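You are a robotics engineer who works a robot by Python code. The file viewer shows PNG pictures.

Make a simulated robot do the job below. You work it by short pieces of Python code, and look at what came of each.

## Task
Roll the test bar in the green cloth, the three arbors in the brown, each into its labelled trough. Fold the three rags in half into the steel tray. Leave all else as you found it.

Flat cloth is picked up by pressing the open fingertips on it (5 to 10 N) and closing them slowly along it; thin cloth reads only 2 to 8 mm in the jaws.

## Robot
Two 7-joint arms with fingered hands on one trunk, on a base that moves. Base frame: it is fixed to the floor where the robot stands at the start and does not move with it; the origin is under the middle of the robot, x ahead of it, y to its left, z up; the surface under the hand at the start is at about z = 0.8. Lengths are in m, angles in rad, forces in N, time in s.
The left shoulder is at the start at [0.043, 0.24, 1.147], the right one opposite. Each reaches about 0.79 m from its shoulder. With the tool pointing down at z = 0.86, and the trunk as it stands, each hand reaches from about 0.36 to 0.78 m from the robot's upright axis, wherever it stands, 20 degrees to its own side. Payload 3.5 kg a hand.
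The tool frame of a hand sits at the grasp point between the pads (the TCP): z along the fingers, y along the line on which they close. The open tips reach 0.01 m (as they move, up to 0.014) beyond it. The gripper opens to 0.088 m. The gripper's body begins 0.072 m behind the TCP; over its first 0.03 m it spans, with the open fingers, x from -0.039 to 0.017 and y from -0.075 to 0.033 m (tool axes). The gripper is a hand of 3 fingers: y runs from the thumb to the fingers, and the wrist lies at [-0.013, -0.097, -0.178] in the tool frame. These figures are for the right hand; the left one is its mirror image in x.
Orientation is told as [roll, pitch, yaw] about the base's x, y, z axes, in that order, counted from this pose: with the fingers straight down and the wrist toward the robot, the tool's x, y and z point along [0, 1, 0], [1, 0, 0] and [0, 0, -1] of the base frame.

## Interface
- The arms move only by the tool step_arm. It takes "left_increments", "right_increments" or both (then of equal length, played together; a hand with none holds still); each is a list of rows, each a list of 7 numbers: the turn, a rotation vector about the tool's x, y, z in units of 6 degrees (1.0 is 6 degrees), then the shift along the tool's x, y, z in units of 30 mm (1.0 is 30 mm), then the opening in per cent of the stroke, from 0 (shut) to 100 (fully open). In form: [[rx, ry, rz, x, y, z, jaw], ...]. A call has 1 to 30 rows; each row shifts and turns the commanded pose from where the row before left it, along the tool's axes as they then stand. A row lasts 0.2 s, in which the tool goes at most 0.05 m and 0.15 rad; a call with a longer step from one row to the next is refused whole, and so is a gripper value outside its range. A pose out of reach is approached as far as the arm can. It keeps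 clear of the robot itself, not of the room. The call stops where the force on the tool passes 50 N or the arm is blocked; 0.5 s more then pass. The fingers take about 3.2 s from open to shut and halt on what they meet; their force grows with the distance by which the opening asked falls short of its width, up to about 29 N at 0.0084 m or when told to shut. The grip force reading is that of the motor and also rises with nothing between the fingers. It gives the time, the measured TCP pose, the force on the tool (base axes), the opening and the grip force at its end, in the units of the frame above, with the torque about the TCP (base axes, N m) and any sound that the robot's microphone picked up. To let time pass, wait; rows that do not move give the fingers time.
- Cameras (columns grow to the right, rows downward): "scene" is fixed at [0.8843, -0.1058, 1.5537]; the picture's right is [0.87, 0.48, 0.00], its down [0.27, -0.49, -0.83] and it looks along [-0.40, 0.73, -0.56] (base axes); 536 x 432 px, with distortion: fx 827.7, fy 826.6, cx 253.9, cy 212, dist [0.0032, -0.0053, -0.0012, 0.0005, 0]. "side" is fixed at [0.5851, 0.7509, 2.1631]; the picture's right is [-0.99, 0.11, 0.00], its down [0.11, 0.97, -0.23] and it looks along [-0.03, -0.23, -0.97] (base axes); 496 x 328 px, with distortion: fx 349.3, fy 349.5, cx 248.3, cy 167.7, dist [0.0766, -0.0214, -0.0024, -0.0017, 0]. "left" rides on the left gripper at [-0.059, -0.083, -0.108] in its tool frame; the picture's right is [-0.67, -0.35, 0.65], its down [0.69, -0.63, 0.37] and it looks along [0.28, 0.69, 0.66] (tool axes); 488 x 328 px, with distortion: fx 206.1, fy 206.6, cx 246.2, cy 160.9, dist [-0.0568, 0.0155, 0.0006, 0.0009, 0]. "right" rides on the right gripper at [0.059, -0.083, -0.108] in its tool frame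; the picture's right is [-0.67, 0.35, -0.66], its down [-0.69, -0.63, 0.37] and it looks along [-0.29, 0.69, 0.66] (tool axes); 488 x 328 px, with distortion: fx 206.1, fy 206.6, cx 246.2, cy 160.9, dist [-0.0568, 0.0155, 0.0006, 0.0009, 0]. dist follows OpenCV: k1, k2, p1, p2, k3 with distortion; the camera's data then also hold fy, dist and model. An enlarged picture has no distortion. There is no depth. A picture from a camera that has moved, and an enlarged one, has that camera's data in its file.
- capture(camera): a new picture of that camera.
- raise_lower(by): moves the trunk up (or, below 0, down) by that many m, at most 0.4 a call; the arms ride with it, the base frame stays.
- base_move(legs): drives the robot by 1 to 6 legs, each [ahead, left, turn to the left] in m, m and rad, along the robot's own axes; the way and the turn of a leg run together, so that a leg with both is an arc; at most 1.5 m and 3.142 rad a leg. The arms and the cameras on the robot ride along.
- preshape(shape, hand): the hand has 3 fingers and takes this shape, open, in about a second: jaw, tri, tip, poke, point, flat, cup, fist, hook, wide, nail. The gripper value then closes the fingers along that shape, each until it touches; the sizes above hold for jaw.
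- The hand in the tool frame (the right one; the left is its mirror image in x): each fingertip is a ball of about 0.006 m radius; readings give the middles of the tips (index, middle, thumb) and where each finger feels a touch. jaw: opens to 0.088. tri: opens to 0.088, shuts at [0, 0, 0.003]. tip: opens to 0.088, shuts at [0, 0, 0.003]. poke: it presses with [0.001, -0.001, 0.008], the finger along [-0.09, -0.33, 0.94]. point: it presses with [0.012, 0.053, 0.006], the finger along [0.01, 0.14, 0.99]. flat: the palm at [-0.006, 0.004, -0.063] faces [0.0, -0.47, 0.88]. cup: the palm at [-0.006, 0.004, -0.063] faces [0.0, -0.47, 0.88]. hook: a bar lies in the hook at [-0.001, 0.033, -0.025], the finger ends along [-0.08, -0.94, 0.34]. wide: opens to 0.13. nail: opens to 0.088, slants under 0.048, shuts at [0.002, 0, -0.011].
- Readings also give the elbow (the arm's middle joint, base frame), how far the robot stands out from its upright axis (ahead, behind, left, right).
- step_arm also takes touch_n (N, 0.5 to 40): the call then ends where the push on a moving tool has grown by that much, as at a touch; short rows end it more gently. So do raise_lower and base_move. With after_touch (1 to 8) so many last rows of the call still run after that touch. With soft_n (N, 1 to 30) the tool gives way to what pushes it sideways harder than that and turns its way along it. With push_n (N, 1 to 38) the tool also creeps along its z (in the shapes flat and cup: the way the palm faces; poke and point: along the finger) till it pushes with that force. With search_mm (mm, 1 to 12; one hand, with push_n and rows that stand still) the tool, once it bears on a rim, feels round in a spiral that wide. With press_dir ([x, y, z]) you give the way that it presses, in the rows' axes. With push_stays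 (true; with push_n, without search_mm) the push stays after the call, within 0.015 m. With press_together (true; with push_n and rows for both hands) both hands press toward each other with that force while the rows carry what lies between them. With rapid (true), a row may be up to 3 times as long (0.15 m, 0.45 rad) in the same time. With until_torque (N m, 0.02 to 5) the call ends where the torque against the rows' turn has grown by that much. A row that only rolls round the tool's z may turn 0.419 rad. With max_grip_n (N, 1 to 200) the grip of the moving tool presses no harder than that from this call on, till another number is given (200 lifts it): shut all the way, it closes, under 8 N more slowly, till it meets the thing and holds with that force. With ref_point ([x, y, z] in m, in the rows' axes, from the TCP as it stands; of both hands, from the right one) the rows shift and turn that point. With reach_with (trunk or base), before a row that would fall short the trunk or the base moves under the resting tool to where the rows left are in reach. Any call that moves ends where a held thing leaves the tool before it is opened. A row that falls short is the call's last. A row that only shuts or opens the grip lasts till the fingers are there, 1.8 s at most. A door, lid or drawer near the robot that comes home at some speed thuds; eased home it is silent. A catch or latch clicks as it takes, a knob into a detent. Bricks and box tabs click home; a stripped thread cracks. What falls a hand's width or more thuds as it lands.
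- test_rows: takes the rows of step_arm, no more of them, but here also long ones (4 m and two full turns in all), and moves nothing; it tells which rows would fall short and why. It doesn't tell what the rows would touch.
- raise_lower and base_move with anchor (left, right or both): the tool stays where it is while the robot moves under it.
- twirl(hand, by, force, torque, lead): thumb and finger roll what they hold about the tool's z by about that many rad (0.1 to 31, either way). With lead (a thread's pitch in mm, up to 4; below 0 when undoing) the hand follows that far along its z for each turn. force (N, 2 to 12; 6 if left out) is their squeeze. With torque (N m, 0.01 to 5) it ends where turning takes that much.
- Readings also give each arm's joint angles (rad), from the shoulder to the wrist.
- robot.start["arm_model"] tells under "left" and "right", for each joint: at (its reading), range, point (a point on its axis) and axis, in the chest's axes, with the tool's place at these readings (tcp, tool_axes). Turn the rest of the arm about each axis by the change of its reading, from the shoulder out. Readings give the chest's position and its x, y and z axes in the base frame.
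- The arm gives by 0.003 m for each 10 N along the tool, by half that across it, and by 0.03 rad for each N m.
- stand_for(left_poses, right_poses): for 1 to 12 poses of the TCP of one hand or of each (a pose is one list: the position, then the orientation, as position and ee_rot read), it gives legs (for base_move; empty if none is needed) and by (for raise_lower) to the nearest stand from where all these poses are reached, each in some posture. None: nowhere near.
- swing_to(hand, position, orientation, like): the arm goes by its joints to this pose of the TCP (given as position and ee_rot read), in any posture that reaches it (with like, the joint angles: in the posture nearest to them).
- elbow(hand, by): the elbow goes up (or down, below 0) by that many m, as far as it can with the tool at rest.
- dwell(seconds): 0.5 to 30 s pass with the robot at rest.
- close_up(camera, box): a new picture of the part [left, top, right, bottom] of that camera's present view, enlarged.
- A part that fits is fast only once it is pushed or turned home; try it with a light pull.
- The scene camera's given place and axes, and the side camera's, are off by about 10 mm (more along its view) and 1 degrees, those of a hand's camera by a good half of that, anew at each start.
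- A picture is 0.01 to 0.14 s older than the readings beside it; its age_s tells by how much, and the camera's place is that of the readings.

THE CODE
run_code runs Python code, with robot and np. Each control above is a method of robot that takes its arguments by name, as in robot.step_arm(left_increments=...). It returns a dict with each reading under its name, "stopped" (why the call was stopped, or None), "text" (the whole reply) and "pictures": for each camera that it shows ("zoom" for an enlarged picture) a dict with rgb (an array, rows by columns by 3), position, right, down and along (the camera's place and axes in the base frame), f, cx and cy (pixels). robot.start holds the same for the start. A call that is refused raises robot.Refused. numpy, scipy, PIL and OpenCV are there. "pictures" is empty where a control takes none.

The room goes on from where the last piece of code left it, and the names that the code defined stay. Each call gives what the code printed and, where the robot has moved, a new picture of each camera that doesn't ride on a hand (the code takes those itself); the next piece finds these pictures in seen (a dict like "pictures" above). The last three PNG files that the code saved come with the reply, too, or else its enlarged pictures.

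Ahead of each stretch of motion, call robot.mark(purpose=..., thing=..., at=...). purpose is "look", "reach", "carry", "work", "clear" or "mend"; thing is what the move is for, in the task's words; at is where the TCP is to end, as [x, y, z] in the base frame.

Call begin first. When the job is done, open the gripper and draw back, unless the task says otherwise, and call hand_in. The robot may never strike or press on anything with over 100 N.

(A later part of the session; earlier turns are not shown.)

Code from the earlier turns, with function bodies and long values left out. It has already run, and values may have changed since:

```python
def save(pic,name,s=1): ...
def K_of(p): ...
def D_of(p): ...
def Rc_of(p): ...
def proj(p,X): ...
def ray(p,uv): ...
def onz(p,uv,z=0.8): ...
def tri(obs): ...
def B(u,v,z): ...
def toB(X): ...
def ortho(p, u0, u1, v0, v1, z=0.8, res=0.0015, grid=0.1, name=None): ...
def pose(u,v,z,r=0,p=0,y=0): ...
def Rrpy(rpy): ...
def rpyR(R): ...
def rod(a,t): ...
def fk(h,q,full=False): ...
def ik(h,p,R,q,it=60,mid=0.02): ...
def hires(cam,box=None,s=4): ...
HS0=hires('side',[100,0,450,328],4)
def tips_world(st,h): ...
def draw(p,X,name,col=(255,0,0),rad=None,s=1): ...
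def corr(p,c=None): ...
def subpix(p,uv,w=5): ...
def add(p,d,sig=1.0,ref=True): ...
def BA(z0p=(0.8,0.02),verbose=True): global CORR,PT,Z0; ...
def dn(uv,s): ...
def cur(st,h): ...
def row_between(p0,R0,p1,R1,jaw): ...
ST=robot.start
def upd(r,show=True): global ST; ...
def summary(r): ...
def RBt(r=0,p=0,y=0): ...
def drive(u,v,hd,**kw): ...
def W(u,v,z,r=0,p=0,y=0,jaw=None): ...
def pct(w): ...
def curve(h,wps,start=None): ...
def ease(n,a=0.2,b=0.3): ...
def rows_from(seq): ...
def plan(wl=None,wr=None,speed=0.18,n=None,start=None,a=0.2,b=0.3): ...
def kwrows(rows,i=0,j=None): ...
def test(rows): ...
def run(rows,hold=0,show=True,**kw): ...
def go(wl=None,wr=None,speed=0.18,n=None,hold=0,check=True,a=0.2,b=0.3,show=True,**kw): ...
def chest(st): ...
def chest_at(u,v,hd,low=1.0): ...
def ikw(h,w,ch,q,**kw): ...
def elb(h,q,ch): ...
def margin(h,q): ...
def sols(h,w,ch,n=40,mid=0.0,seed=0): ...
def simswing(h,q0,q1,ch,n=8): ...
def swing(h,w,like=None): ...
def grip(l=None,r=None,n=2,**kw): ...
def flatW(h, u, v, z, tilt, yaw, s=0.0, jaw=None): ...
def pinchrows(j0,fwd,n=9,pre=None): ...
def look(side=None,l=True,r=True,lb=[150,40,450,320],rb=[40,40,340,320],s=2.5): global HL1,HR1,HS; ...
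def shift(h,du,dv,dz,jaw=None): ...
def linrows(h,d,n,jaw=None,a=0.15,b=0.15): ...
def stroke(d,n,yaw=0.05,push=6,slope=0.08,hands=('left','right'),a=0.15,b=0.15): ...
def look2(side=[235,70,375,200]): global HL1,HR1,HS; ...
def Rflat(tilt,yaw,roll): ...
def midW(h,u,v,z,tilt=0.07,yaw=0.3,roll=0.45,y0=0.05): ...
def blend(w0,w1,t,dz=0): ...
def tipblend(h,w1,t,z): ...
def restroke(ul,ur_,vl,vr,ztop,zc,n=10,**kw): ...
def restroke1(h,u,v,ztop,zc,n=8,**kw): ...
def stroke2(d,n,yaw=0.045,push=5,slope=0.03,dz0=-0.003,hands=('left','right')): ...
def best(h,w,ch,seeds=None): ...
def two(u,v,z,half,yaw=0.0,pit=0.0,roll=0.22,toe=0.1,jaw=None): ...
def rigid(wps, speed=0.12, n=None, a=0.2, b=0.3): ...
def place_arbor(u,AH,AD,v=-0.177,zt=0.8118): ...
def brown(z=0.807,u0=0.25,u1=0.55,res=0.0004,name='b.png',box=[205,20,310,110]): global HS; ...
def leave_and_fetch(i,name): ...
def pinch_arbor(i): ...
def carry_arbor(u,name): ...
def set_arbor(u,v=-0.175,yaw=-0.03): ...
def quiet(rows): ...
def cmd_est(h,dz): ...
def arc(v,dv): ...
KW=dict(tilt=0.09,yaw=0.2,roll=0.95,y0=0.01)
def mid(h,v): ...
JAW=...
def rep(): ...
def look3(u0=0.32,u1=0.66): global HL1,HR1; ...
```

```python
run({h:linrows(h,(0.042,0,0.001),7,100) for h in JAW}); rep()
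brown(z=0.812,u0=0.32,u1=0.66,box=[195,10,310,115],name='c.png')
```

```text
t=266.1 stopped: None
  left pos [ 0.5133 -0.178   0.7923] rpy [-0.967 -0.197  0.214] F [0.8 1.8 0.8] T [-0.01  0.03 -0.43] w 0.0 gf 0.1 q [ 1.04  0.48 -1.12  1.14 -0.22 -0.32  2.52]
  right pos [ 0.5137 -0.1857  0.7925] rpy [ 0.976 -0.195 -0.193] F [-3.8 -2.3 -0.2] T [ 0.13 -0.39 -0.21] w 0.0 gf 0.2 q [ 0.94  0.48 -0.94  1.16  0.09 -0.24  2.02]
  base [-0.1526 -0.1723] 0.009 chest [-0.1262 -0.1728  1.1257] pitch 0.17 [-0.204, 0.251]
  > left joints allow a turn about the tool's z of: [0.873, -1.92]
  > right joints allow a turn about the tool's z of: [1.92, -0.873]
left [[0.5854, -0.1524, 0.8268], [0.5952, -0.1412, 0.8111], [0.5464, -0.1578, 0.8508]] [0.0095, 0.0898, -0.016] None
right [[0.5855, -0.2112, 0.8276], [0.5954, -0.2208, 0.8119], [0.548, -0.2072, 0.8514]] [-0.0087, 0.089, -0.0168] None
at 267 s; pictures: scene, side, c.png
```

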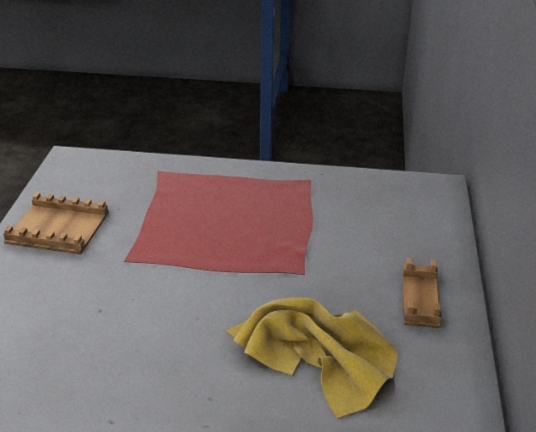

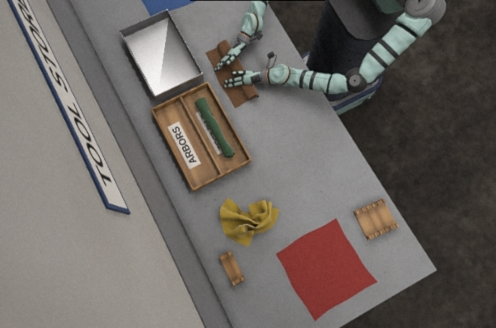

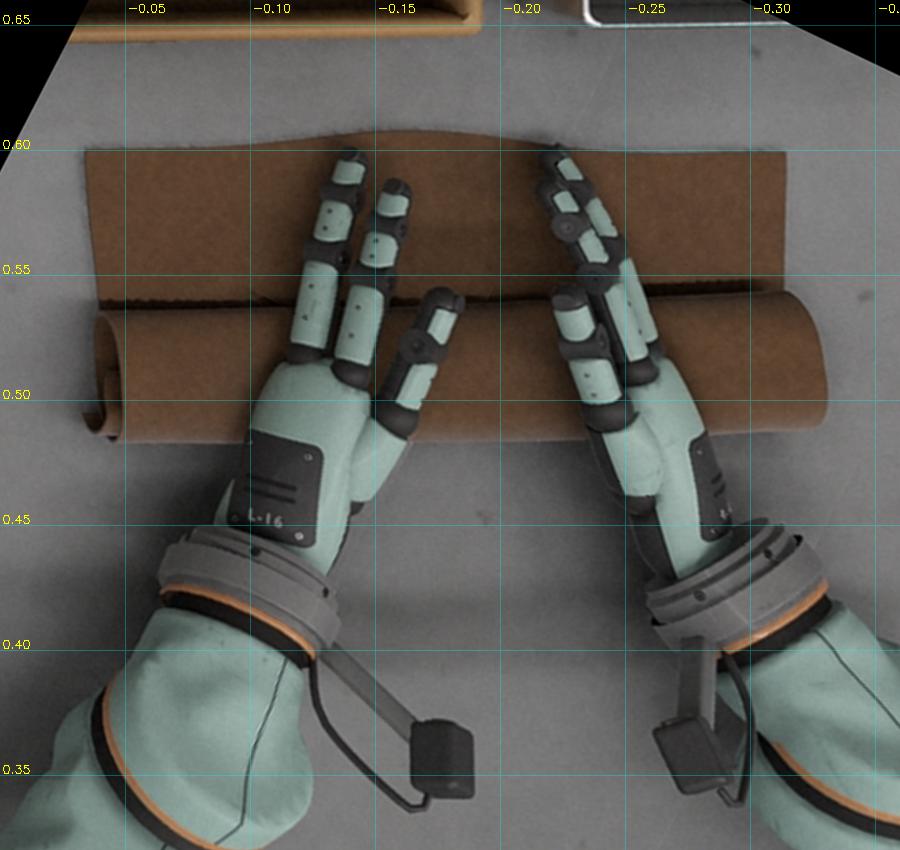

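```python
run({h:linrows(h,(0.032,0,-0.0008),6,100) for h in JAW},show=False); rep()
ws={}
for h,u,v in (('left',0.513,-0.141),('right',0.515,-0.221)):
    w=midW(h,u,v,0.828,**KW); ws[h]=[tipblend(h,w,0.02,0.83),tipblend(h,w,0.45,0.843),tipblend(h,w,0.93,0.84),w]
robot.mark(purpose='work',thing='three arbors in the brown cloth',at=ws['left'][-1][0].tolist())
go(ws['left'],ws['right'],n=9); rep(); look3()
```

```text
left [[0.6172, -0.1532, 0.8264], [0.627, -0.142, 0.8107], [0.5782, -0.1586, 0.8504]] [0.0095, 0.0898, -0.016] None
right [[0.6177, -0.211, 0.8272], [0.6276, -0.2206, 0.8115], [0.5802, -0.2068, 0.851]] [-0.0087, 0.089, -0.0168] None
9 rows: ['every row is in reach']
t=270.4 stopped: None
  left pos [ 0.4315 -0.1771  0.8088] rpy [-0.981 -0.196  0.217] F [ 1.6  2.1 -0.4] T [-0.08  0.13 -0.54] w 0.0 gf 0.0 q [ 0.9   0.63 -1.12  1.6  -0.13 -0.62  2.54]
  right pos [ 0.4325 -0.1858  0.8081] rpy [ 0.977 -0.196 -0.193] F [-3.8 -3.5  0.4] T [ 0.23 -0.2  -0.06] w 0.0 gf 0.0 q [ 0.75  0.6  -0.91  1.61  0.04 -0.52  2.15]
  base [-0.1526 -0.1723] 0.009 chest [-0.1262 -0.1727  1.1256] pitch 0.17 [-0.204, 0.251]
  > left joints allow a turn about the tool's z of: [0.349, -1.745]
  > right joints allow a turn about the tool's z of: [1.92, -2.269]
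left [[0.5035, -0.151, 0.843], [0.5133, -0.14, 0.8273], [0.4645, -0.1561, 0.867]] [0.0095, 0.0898, -0.016] None
right [[0.5042, -0.2114, 0.8433], [0.5141, -0.2209, 0.8276], [0.4667, -0.2073, 0.8671]] [-0.0087, 0.089, -0.0168] None
at 270 s; pictures: scene, side, a.png, b.png
```

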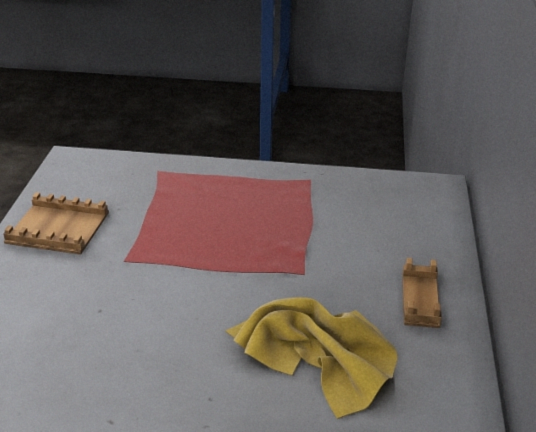

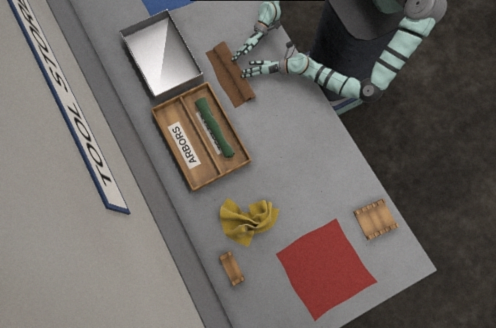

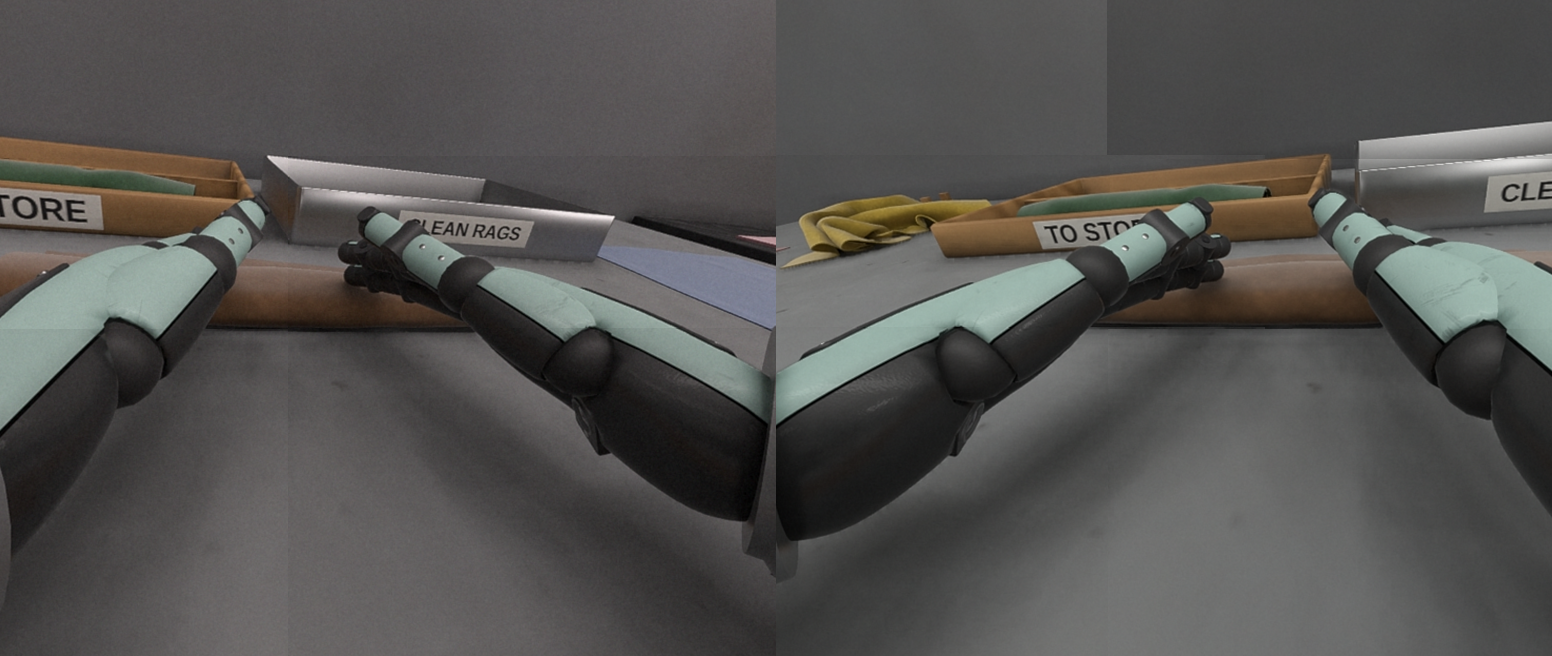

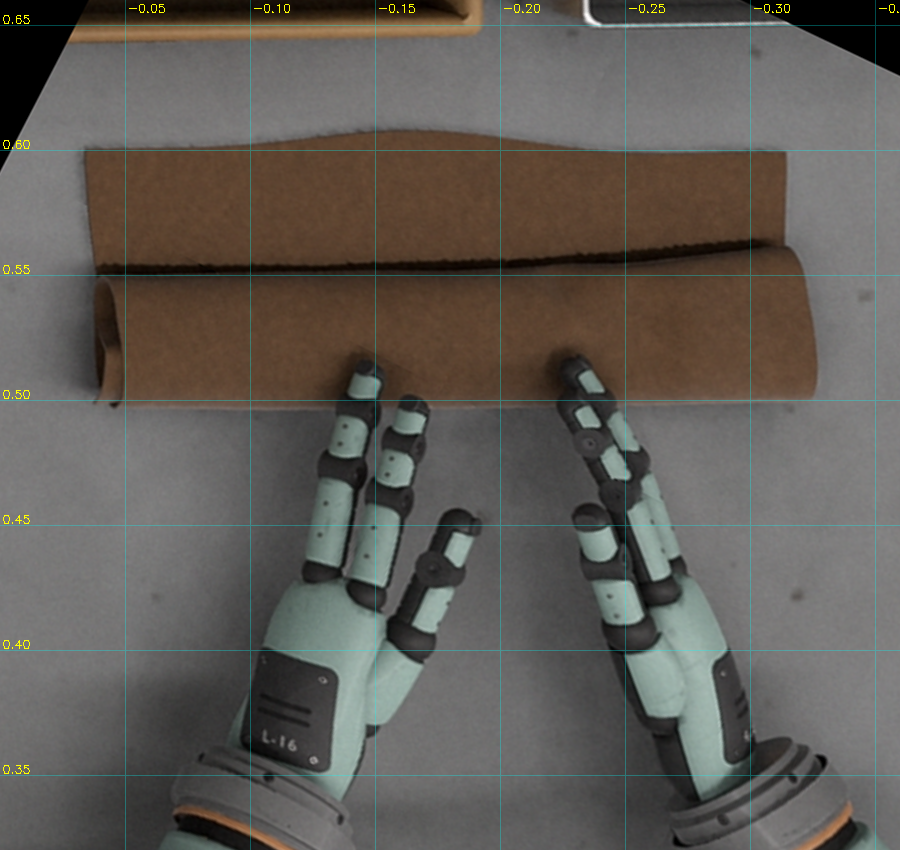

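```python
robot.mark(purpose='work',thing='three arbors in the brown cloth',at=(np.array(ST['left_position'])+B(0.118,0,-0.014)).tolist())
rows={h:linrows(h,(0,0,-0.0085),3,100,0,0)+linrows(h,(0.056,0,0),9,100,0.2,0)+linrows(h,(0.062,0,-0.0055),10,100,0,0.25) for h in JAW}
assert test(rows); run(rows); rep(); look3()
```

```text
22 rows: ['every row is in reach']
t=275.1 stopped: None
  left pos [ 0.5498 -0.1771  0.7951] rpy [-0.976 -0.204  0.217] F [0.4 1.  3.8] T [ 0.14 -0.2  -0.34] w 0.0 gf 0.1 q [ 1.1   0.38 -1.07  0.88 -0.29 -0.14  2.48]
  right pos [ 0.5516 -0.1857  0.7952] rpy [ 0.976 -0.201 -0.193] F [-5.  -3.   1.8] T [ 0.1  -0.46 -0.3 ] w 0.0 gf 0.0 q [ 1.07  0.41 -1.02  0.9   0.08 -0.08  2.03]
  base [-0.1526 -0.1723] 0.009 chest [-0.1266 -0.1727  1.1254] pitch 0.17 [-0.204, 0.251]
  > left joints allow a turn about the tool's z of: [0.349, -1.396]
  > right joints allow a turn about the tool's z of: [1.396, -0.524]
left [[0.6216, -0.1512, 0.83], [0.6303, -0.1399, 0.8157], [0.5824, -0.1565, 0.8537]] [0.0085, 0.089, -0.0172] None
right [[0.6231, -0.2112, 0.8308], [0.6332, -0.2204, 0.8145], [0.5856, -0.2071, 0.8544]] [-0.009, 0.0888, -0.0161] None
at 275 s; pictures: scene, side, a.png, b.png
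```

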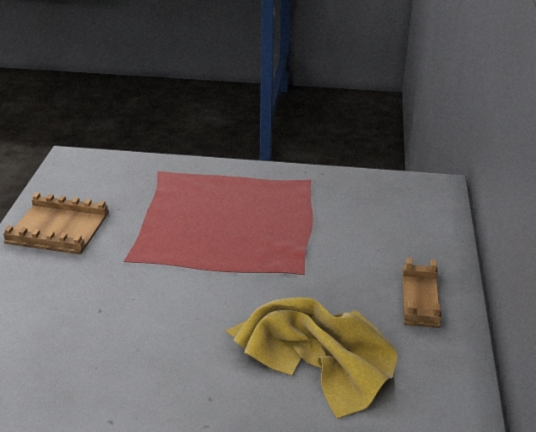

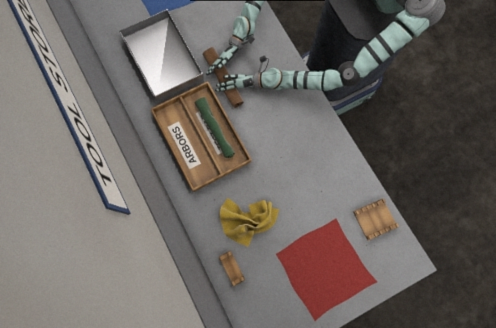

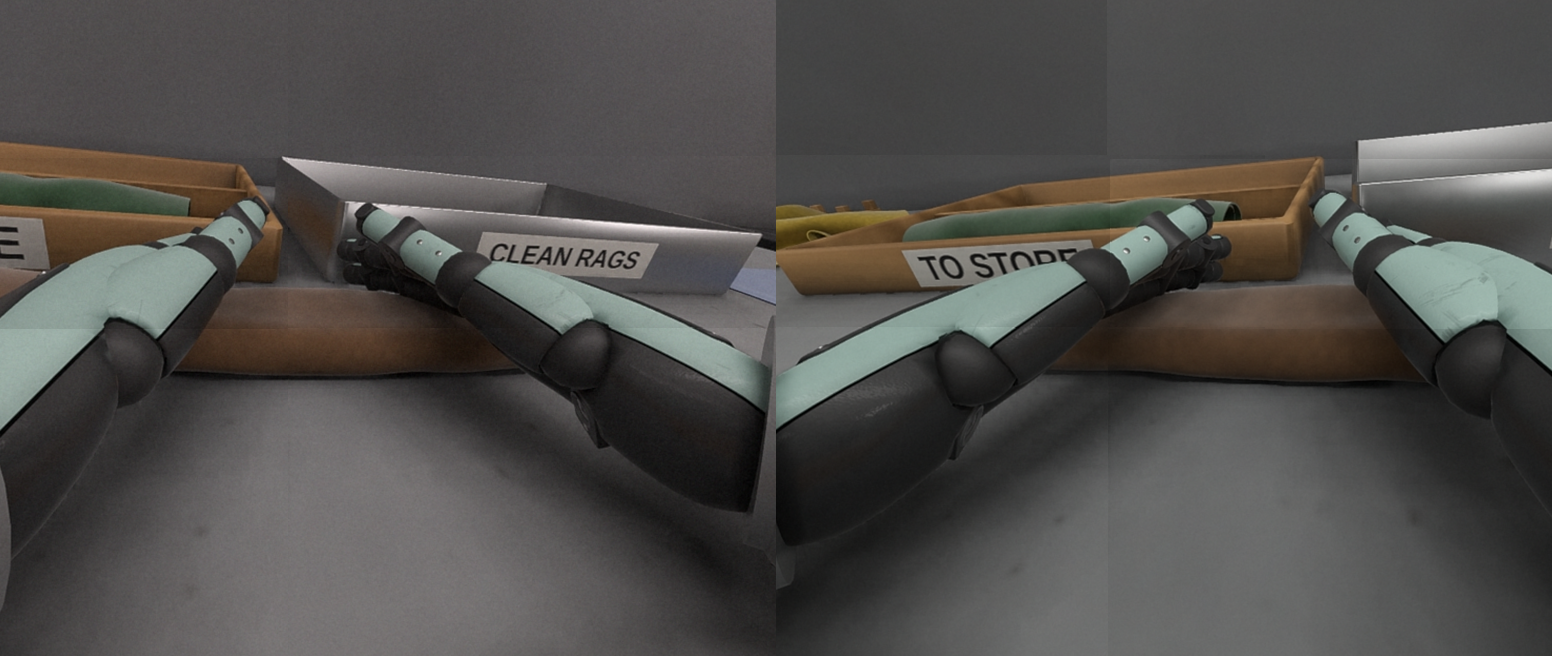

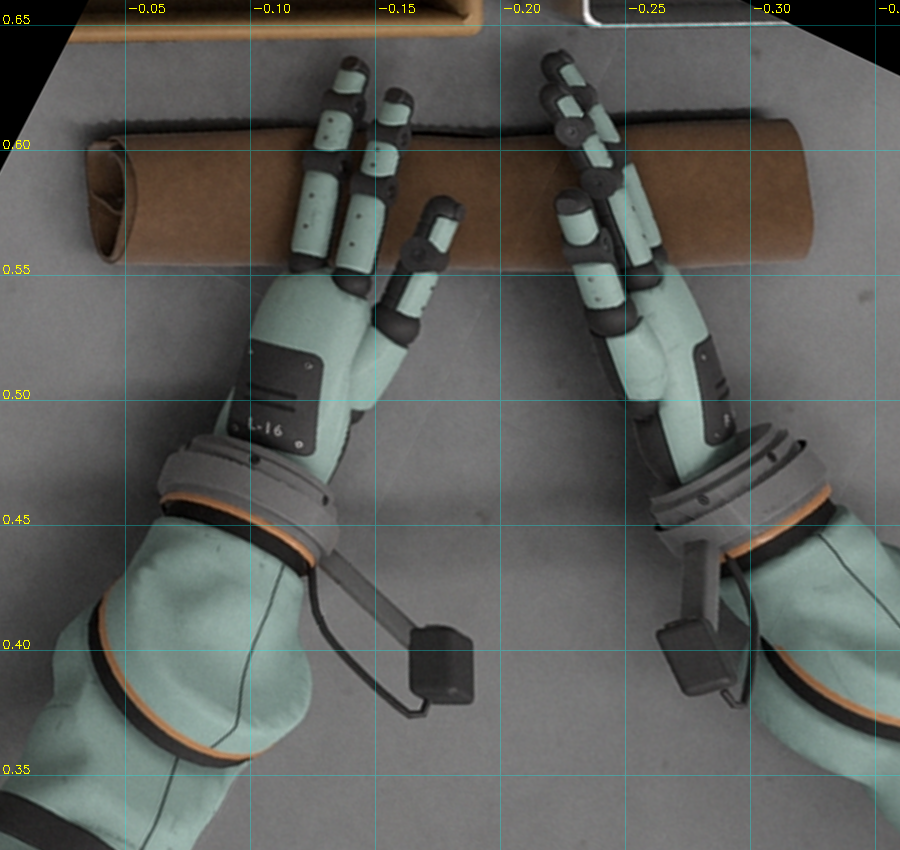

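```python
TW=dict(roll=0.25,toe=0.15)
for ur,vr,low in [(0.02,0.0,0.17),(0.02,0.0,1.0),(0.02,0.0,1.4),(0.02,0.0,1.8),(0.02,-0.02,1.8)]:
    ch=chest_at(ur,vr,0.015,low); o=[]
    for ws in (two(0.58,-0.181,0.813,0.05,0.01,**TW),two(0.87,0.009,0.88,0.05,0.017,-0.25,**TW),two(0.845,0.009,0.823,0.05,0.017,-0.1,**TW)):
        for h,x in zip(('left','right'),ws):
            q=best(h,x,ch); o.append(None if q is None else (round(float(q[3]),2),round(float(margin(h,q)),2),round(float(elb(h,q,ch)[2]),2)))
    print(ur,vr,low,o)
print(robot.stand_for(left_poses=[list(w[0])+list(rpyR(w[1])) for w in [two(0.845,0.009,0.823,0.05,0.017,-0.1,**TW)[0]]],right_poses=[list(w[0])+list(rpyR(w[1])) for w in [two(0.845,0.009,0.823,0.05,0.017,-0.1,**TW)[1]]])['text'])
ortho(corr(HS0),0.6,0.95,-0.6,0.25,z=0.84,res=0.0007,grid=0.05,name='a.png');
```

```text
0.02 0.0 0.17 [(1.21, 0.63, 1.07), (1.73, 0.78, 1.01), None, None, None, None]
0.02 0.0 1.0 [(1.56, 0.81, 1.0), (2.04, 0.47, 0.96), None, None, None, None]
0.02 0.0 1.4 [(1.65, 0.86, 0.97), (2.12, 0.39, 0.93), (0.39, 0.35, 0.99), (0.42, 0.39, 0.99), (0.51, 0.48, 0.97), (0.53, 0.5, 0.97)]
0.02 0.0 1.8 [(1.7, 0.81, 0.94), (2.16, 0.35, 0.9), (0.64, 0.61, 0.96), (0.66, 0.63, 0.96), (0.76, 0.73, 0.93), (0.77, 0.74, 0.93)]
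0.02 -0.02 1.8 [(1.76, 0.75, 0.86), (2.18, 0.33, 0.88), (0.69, 0.66, 0.96), (0.59, 0.56, 0.96), (0.8, 0.77, 0.93), (0.72, 0.68, 0.93)]
legs: [[0.3, 0.15, 0.0]]
by: -0.1
at 275 s; pictures: scene, side, a.png
```

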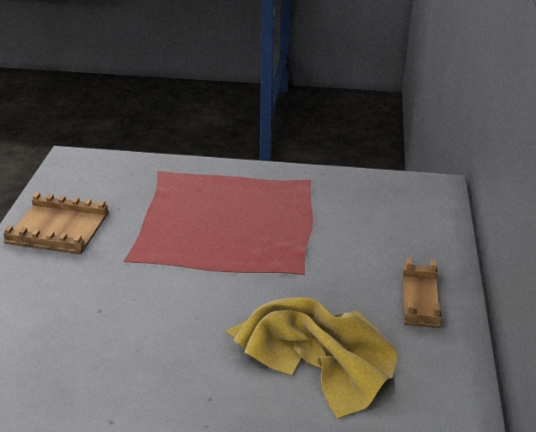

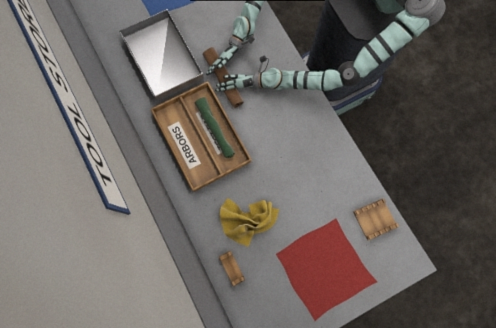

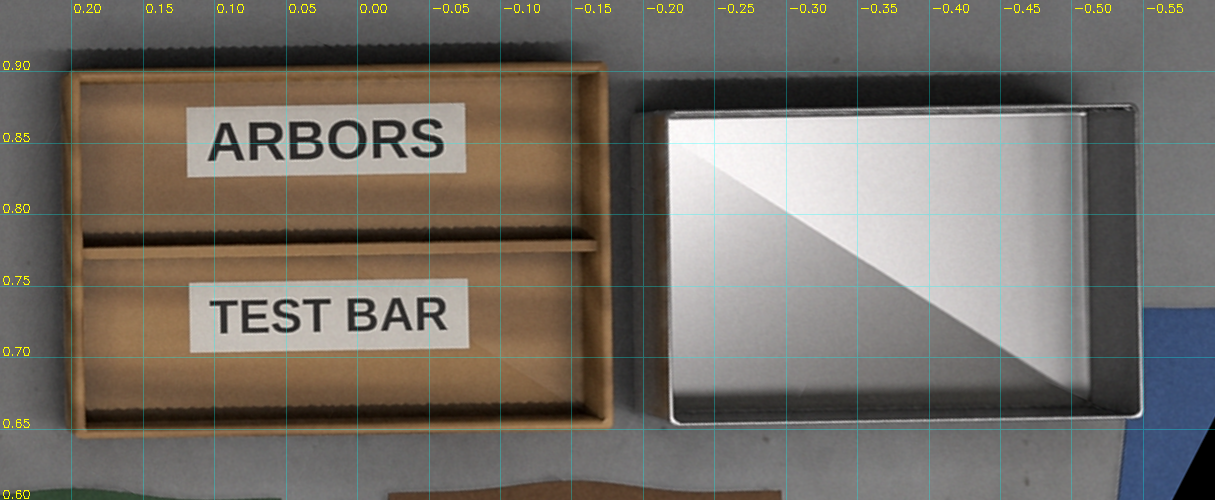

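```python
robot.mark(purpose='reach',thing='three arbors in the brown cloth',at=B(0.58,-0.131,0.813).tolist())
a=two(0.40,-0.35,0.885,0.075,0.0,jaw=100,**TW)
wl=[shift('left',-0.004,0.002,0.025),blend(cur(ST,'left')+(100,),a[0],0.5,0.02),a[0]]; wr=[shift('right',-0.004,-0.002,0.025),blend(cur(ST,'right')+(100,),a[1],0.5,0.02),a[1]]
go(wl,wr,speed=0.2,show=False)
upd(robot.preshape(shape='jaw',hand='left'),False); upd(robot.preshape(shape='jaw',hand='right'),False); JAW={'left':100.,'right':100.}
drive(0.018,0.0,0.017)
HL1=hires('left',[100,0,488,328],2); HR1=hires('right',[0,0,388,328],2); save({'rgb':np.concatenate([HL1['rgb'],HR1['rgb']],1)},'a.png'); brown(z=0.812,u0=0.42,u1=0.70,box=[185,10,290,115])
```

```text
15 rows: ['every row is in reach']
t=283.4 stopped: None
  left pos [ 0.5704 -0.0946  0.8853] rpy [-0.257  0.009 -0.142] F [-1.3  0.1 -0.9] T [-0.08 -0.09 -0.11] w 0.086 gf 0.0 q [ 2.06  0.37 -2.02  1.5   1.3  -0.7   2.1 ]
  right pos [ 0.5718 -0.2458  0.8837] rpy [0.251 0.007 0.16 ] F [ 0.1 -0.8 -2. ] T [ 0.2  -0.22  0.  ] w 0.0833 gf 0.0 q [ 2.12  1.21 -2.48  1.86  0.85 -0.16  1.73]
  base [ 0.0177 -0.0046] 0.016 chest [ 0.0434 -0.0021  1.1262] pitch 0.171 [-0.204, 0.25]
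at 283 s; pictures: scene, side, a.png, b.png
```

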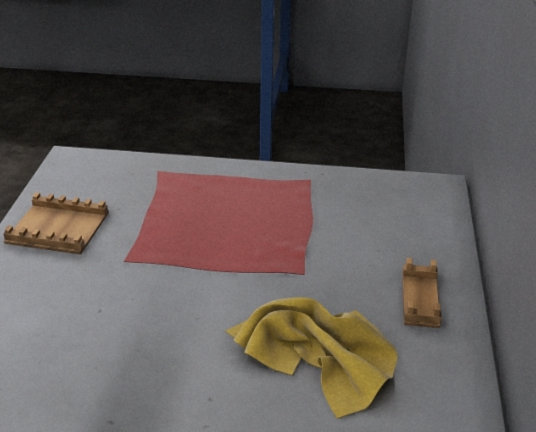

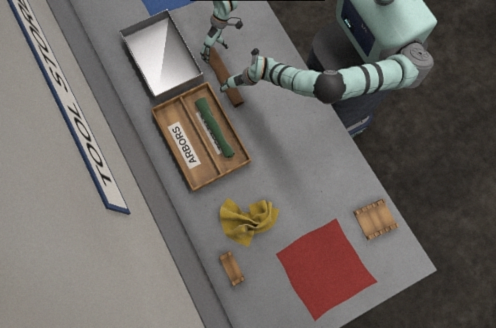

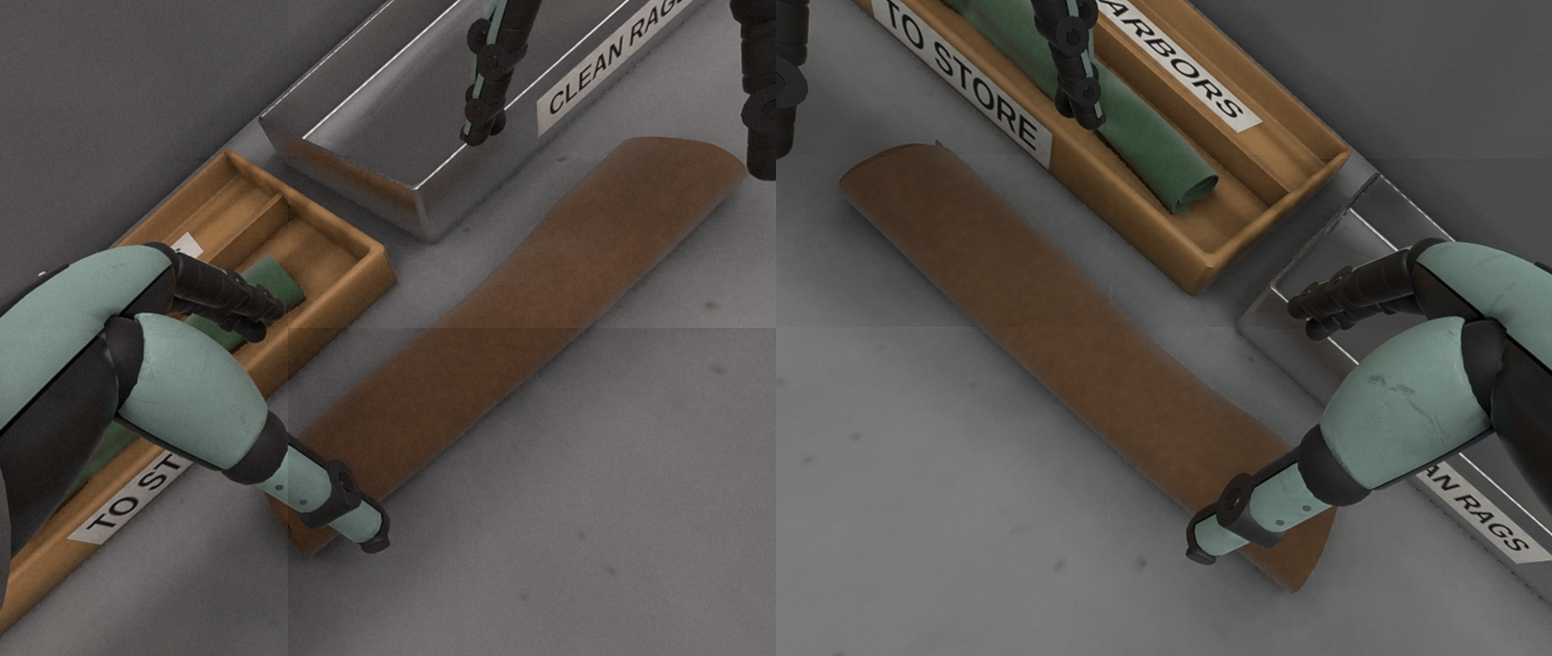

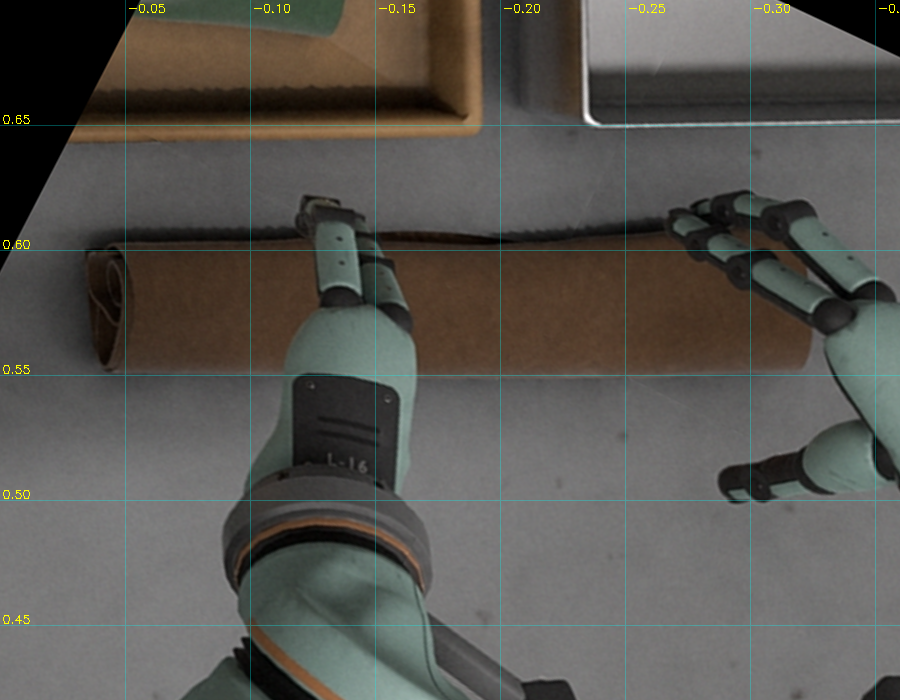

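```python
print(ST.keys())
look3(0.48,0.92)
```

```text
dict_keys(['stopped', 'text', 'clock', 'left_position', 'left_ee_rot', 'left_ft_force', 'left_ft_torque', 'left_gripper_width', 'left_gripper_force', 'left_shape', 'left_fingertips', 'left_joint angles', 'left_elbow', 'right_position', 'right_ee_rot', 'right_ft_force', 'right_ft_torque', 'right_gripper_width', 'right_gripper_force', 'right_shape', 'right_fingertips', 'right_joint angles', 'right_elbow', 'trunk travel left (down, up)', 'robot x, y, heading', 'stands out', 'chest position', 'chest axes', 'pictures'])
at 283 s; pictures: a.png, b.png
```

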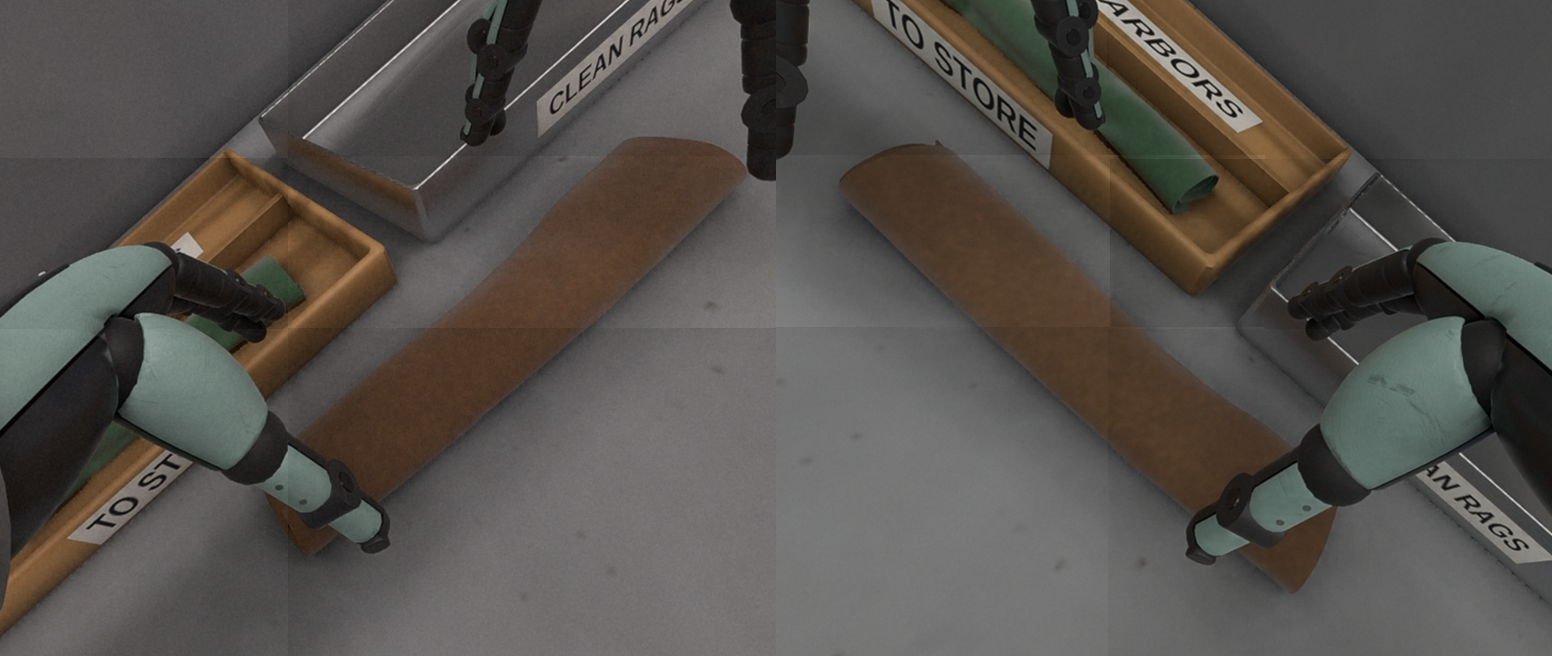

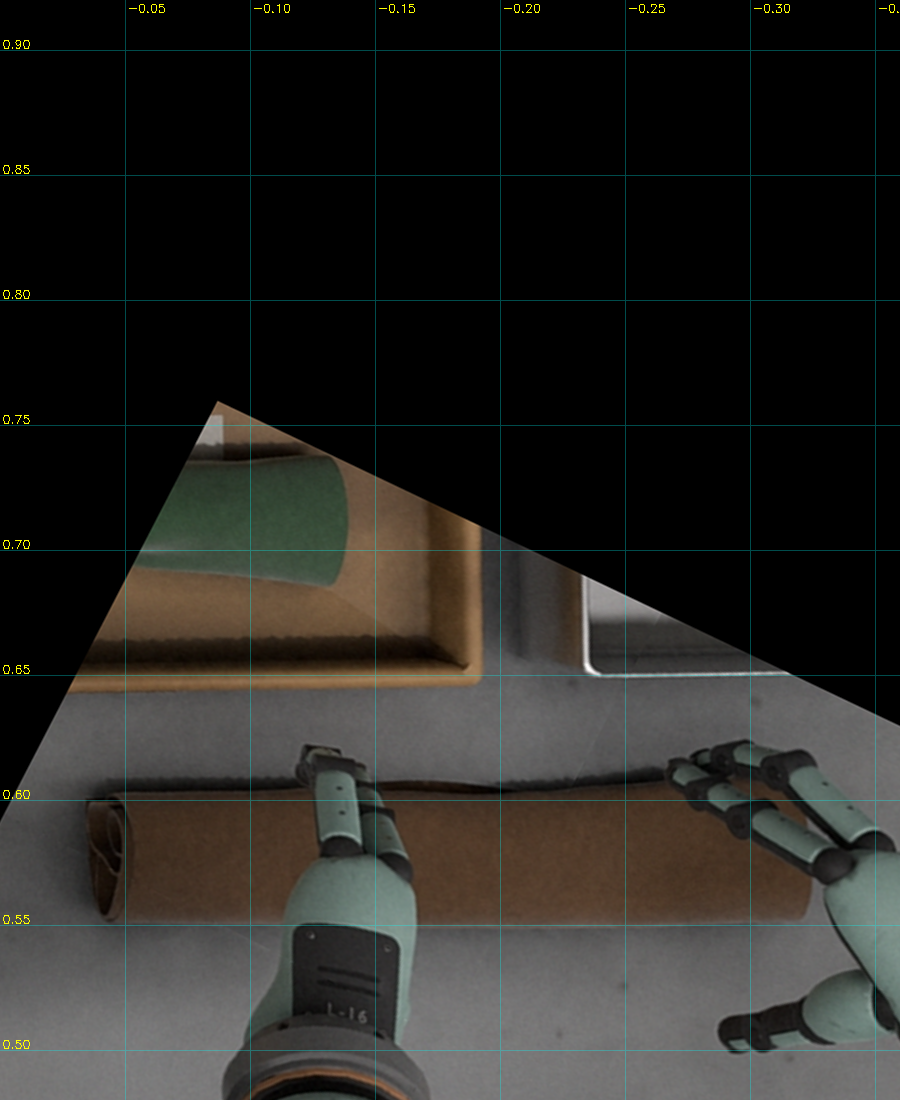

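```python
print(TW)
mid=two(0.576,-0.181,0.845,0.054,0.0,jaw=78,**TW)
g=two(0.576,-0.181,0.8135,0.05,0.0,jaw=75,**TW)
robot.mark(purpose='reach',thing='three arbors in the brown cloth',at=g[0][0].tolist())
rows,seq=plan([mid[0],g[0]],[mid[1],g[1]],speed=0.09)
ok=test(rows)
if ok:
    r=run(rows,hold=1)
    for h in JAW: print(h,toB(tips_world(ST,h)).round(4))
    look3(0.48,0.70)
```

```text
{'roll': 0.25, 'toe': 0.15}
7 rows: ['every row is in reach']
t=285.5 stopped: None
  left pos [ 0.5746 -0.1319  0.8143] rpy [-0.253  0.    -0.151] F [ 0.2  1.4 -0.5] T [-0.3   0.11 -0.13] w 0.0655 gf 0.2 q [ 1.91  0.17 -2.04  1.25  1.22 -0.68  2.11]
  right pos [ 0.5752 -0.2315  0.8139] rpy [ 0.253 -0.002  0.151] F [-0.7 -2.4 -1.6] T [ 0.34 -0.26 -0.03] w 0.0661 gf 0.1 q [ 1.74  1.19 -2.14  1.78  0.68 -0.31  1.83]
  base [ 0.0176 -0.0047] 0.016 chest [ 0.0424 -0.0034  1.1257] pitch 0.171 [-0.204, 0.25]
  > left joints allow a turn about the tool's z of: [1.571, -0.698]
  > right joints allow a turn about the tool's z of: [2.269, -2.269]
left [[ 0.6129 -0.1431  0.8122]
 [ 0.6143 -0.1292  0.8083]
 [ 0.5369 -0.1265  0.8116]]
right [[ 0.6133 -0.2199  0.8123]
 [ 0.6152 -0.2339  0.8085]
 [ 0.5357 -0.2367  0.8115]]
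at 285 s; pictures: scene, side, a.png, b.png
```

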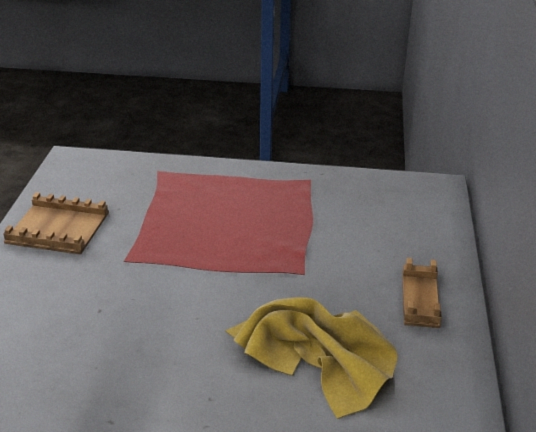

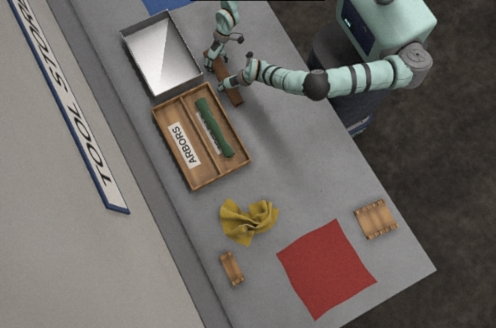

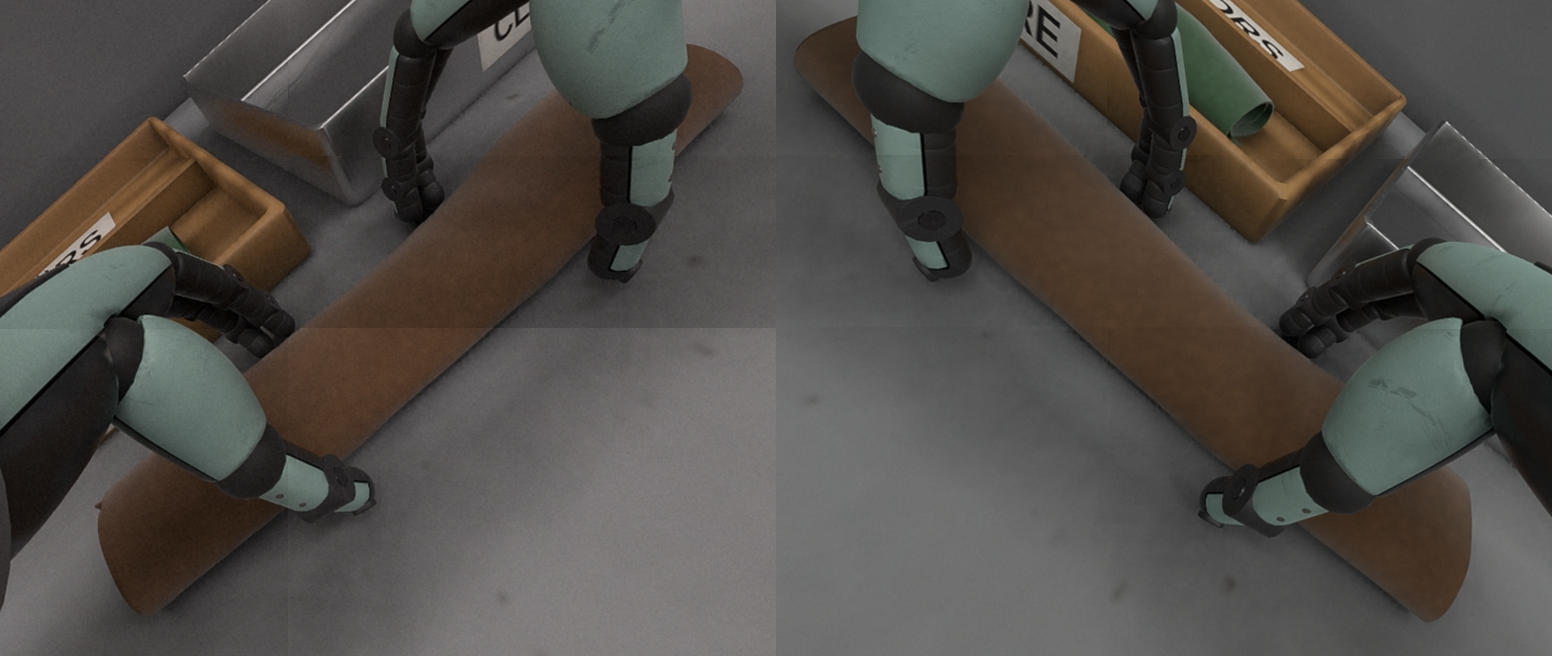

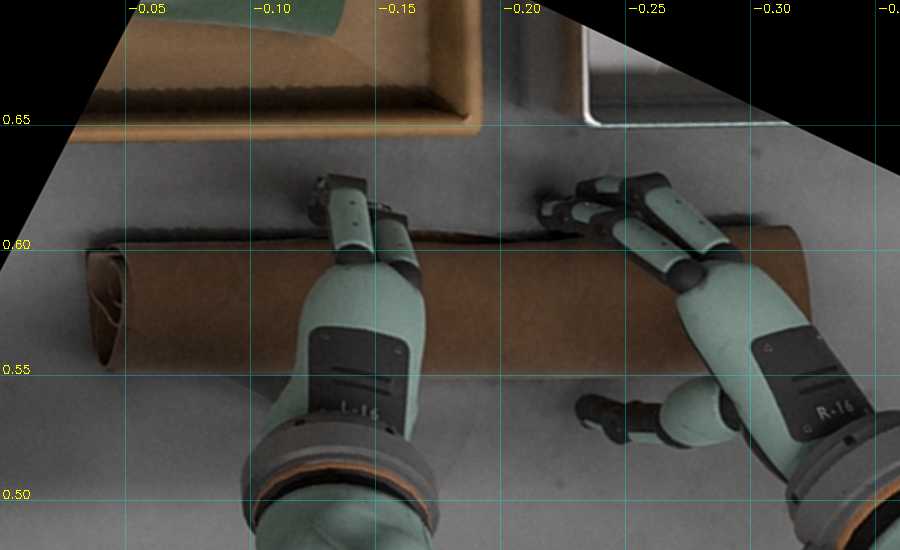

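```python
r=grip(0,0,n=3,max_grip_n=12)
for h in JAW: print(h,toB(tips_world(ST,h)).round(4))
look3(0.48,0.70)
```

```text
t=289.0 stopped: None
  left pos [ 0.5753 -0.1317  0.8157] rpy [-0.253 -0.002 -0.151] F [ 0.8 -0.6  3.9] T [-0.11  0.04 -0.03] w 0.014 gf 12.2 q [ 1.91  0.17 -2.04  1.25  1.23 -0.67  2.1 ]
  right pos [ 0.5755 -0.2311  0.817 ] rpy [ 0.253 -0.002  0.151] F [ 0.8 -1.4  7. ] T [ 0.4  -0.23  0.01] w 0.0101 gf 12.2 q [ 1.74  1.19 -2.15  1.78  0.69 -0.3   1.83]
  base [ 0.0177 -0.0047] 0.016 chest [ 0.0411 -0.0028  1.1259] pitch 0.169 [-0.204, 0.25]
  > left joints allow a turn about the tool's z of: [1.571, -0.698]
  > right joints allow a turn about the tool's z of: [2.269, -2.269]
left [[ 0.5845 -0.1384  0.814 ]
 [ 0.5854 -0.1237  0.8099]
 [ 0.5586 -0.1306  0.8147]]
right [[ 0.5787 -0.2261  0.815 ]
 [ 0.5783 -0.2396  0.8107]
 [ 0.553  -0.2326  0.8146]]
at 290 s; pictures: scene, side, a.png, b.png
```

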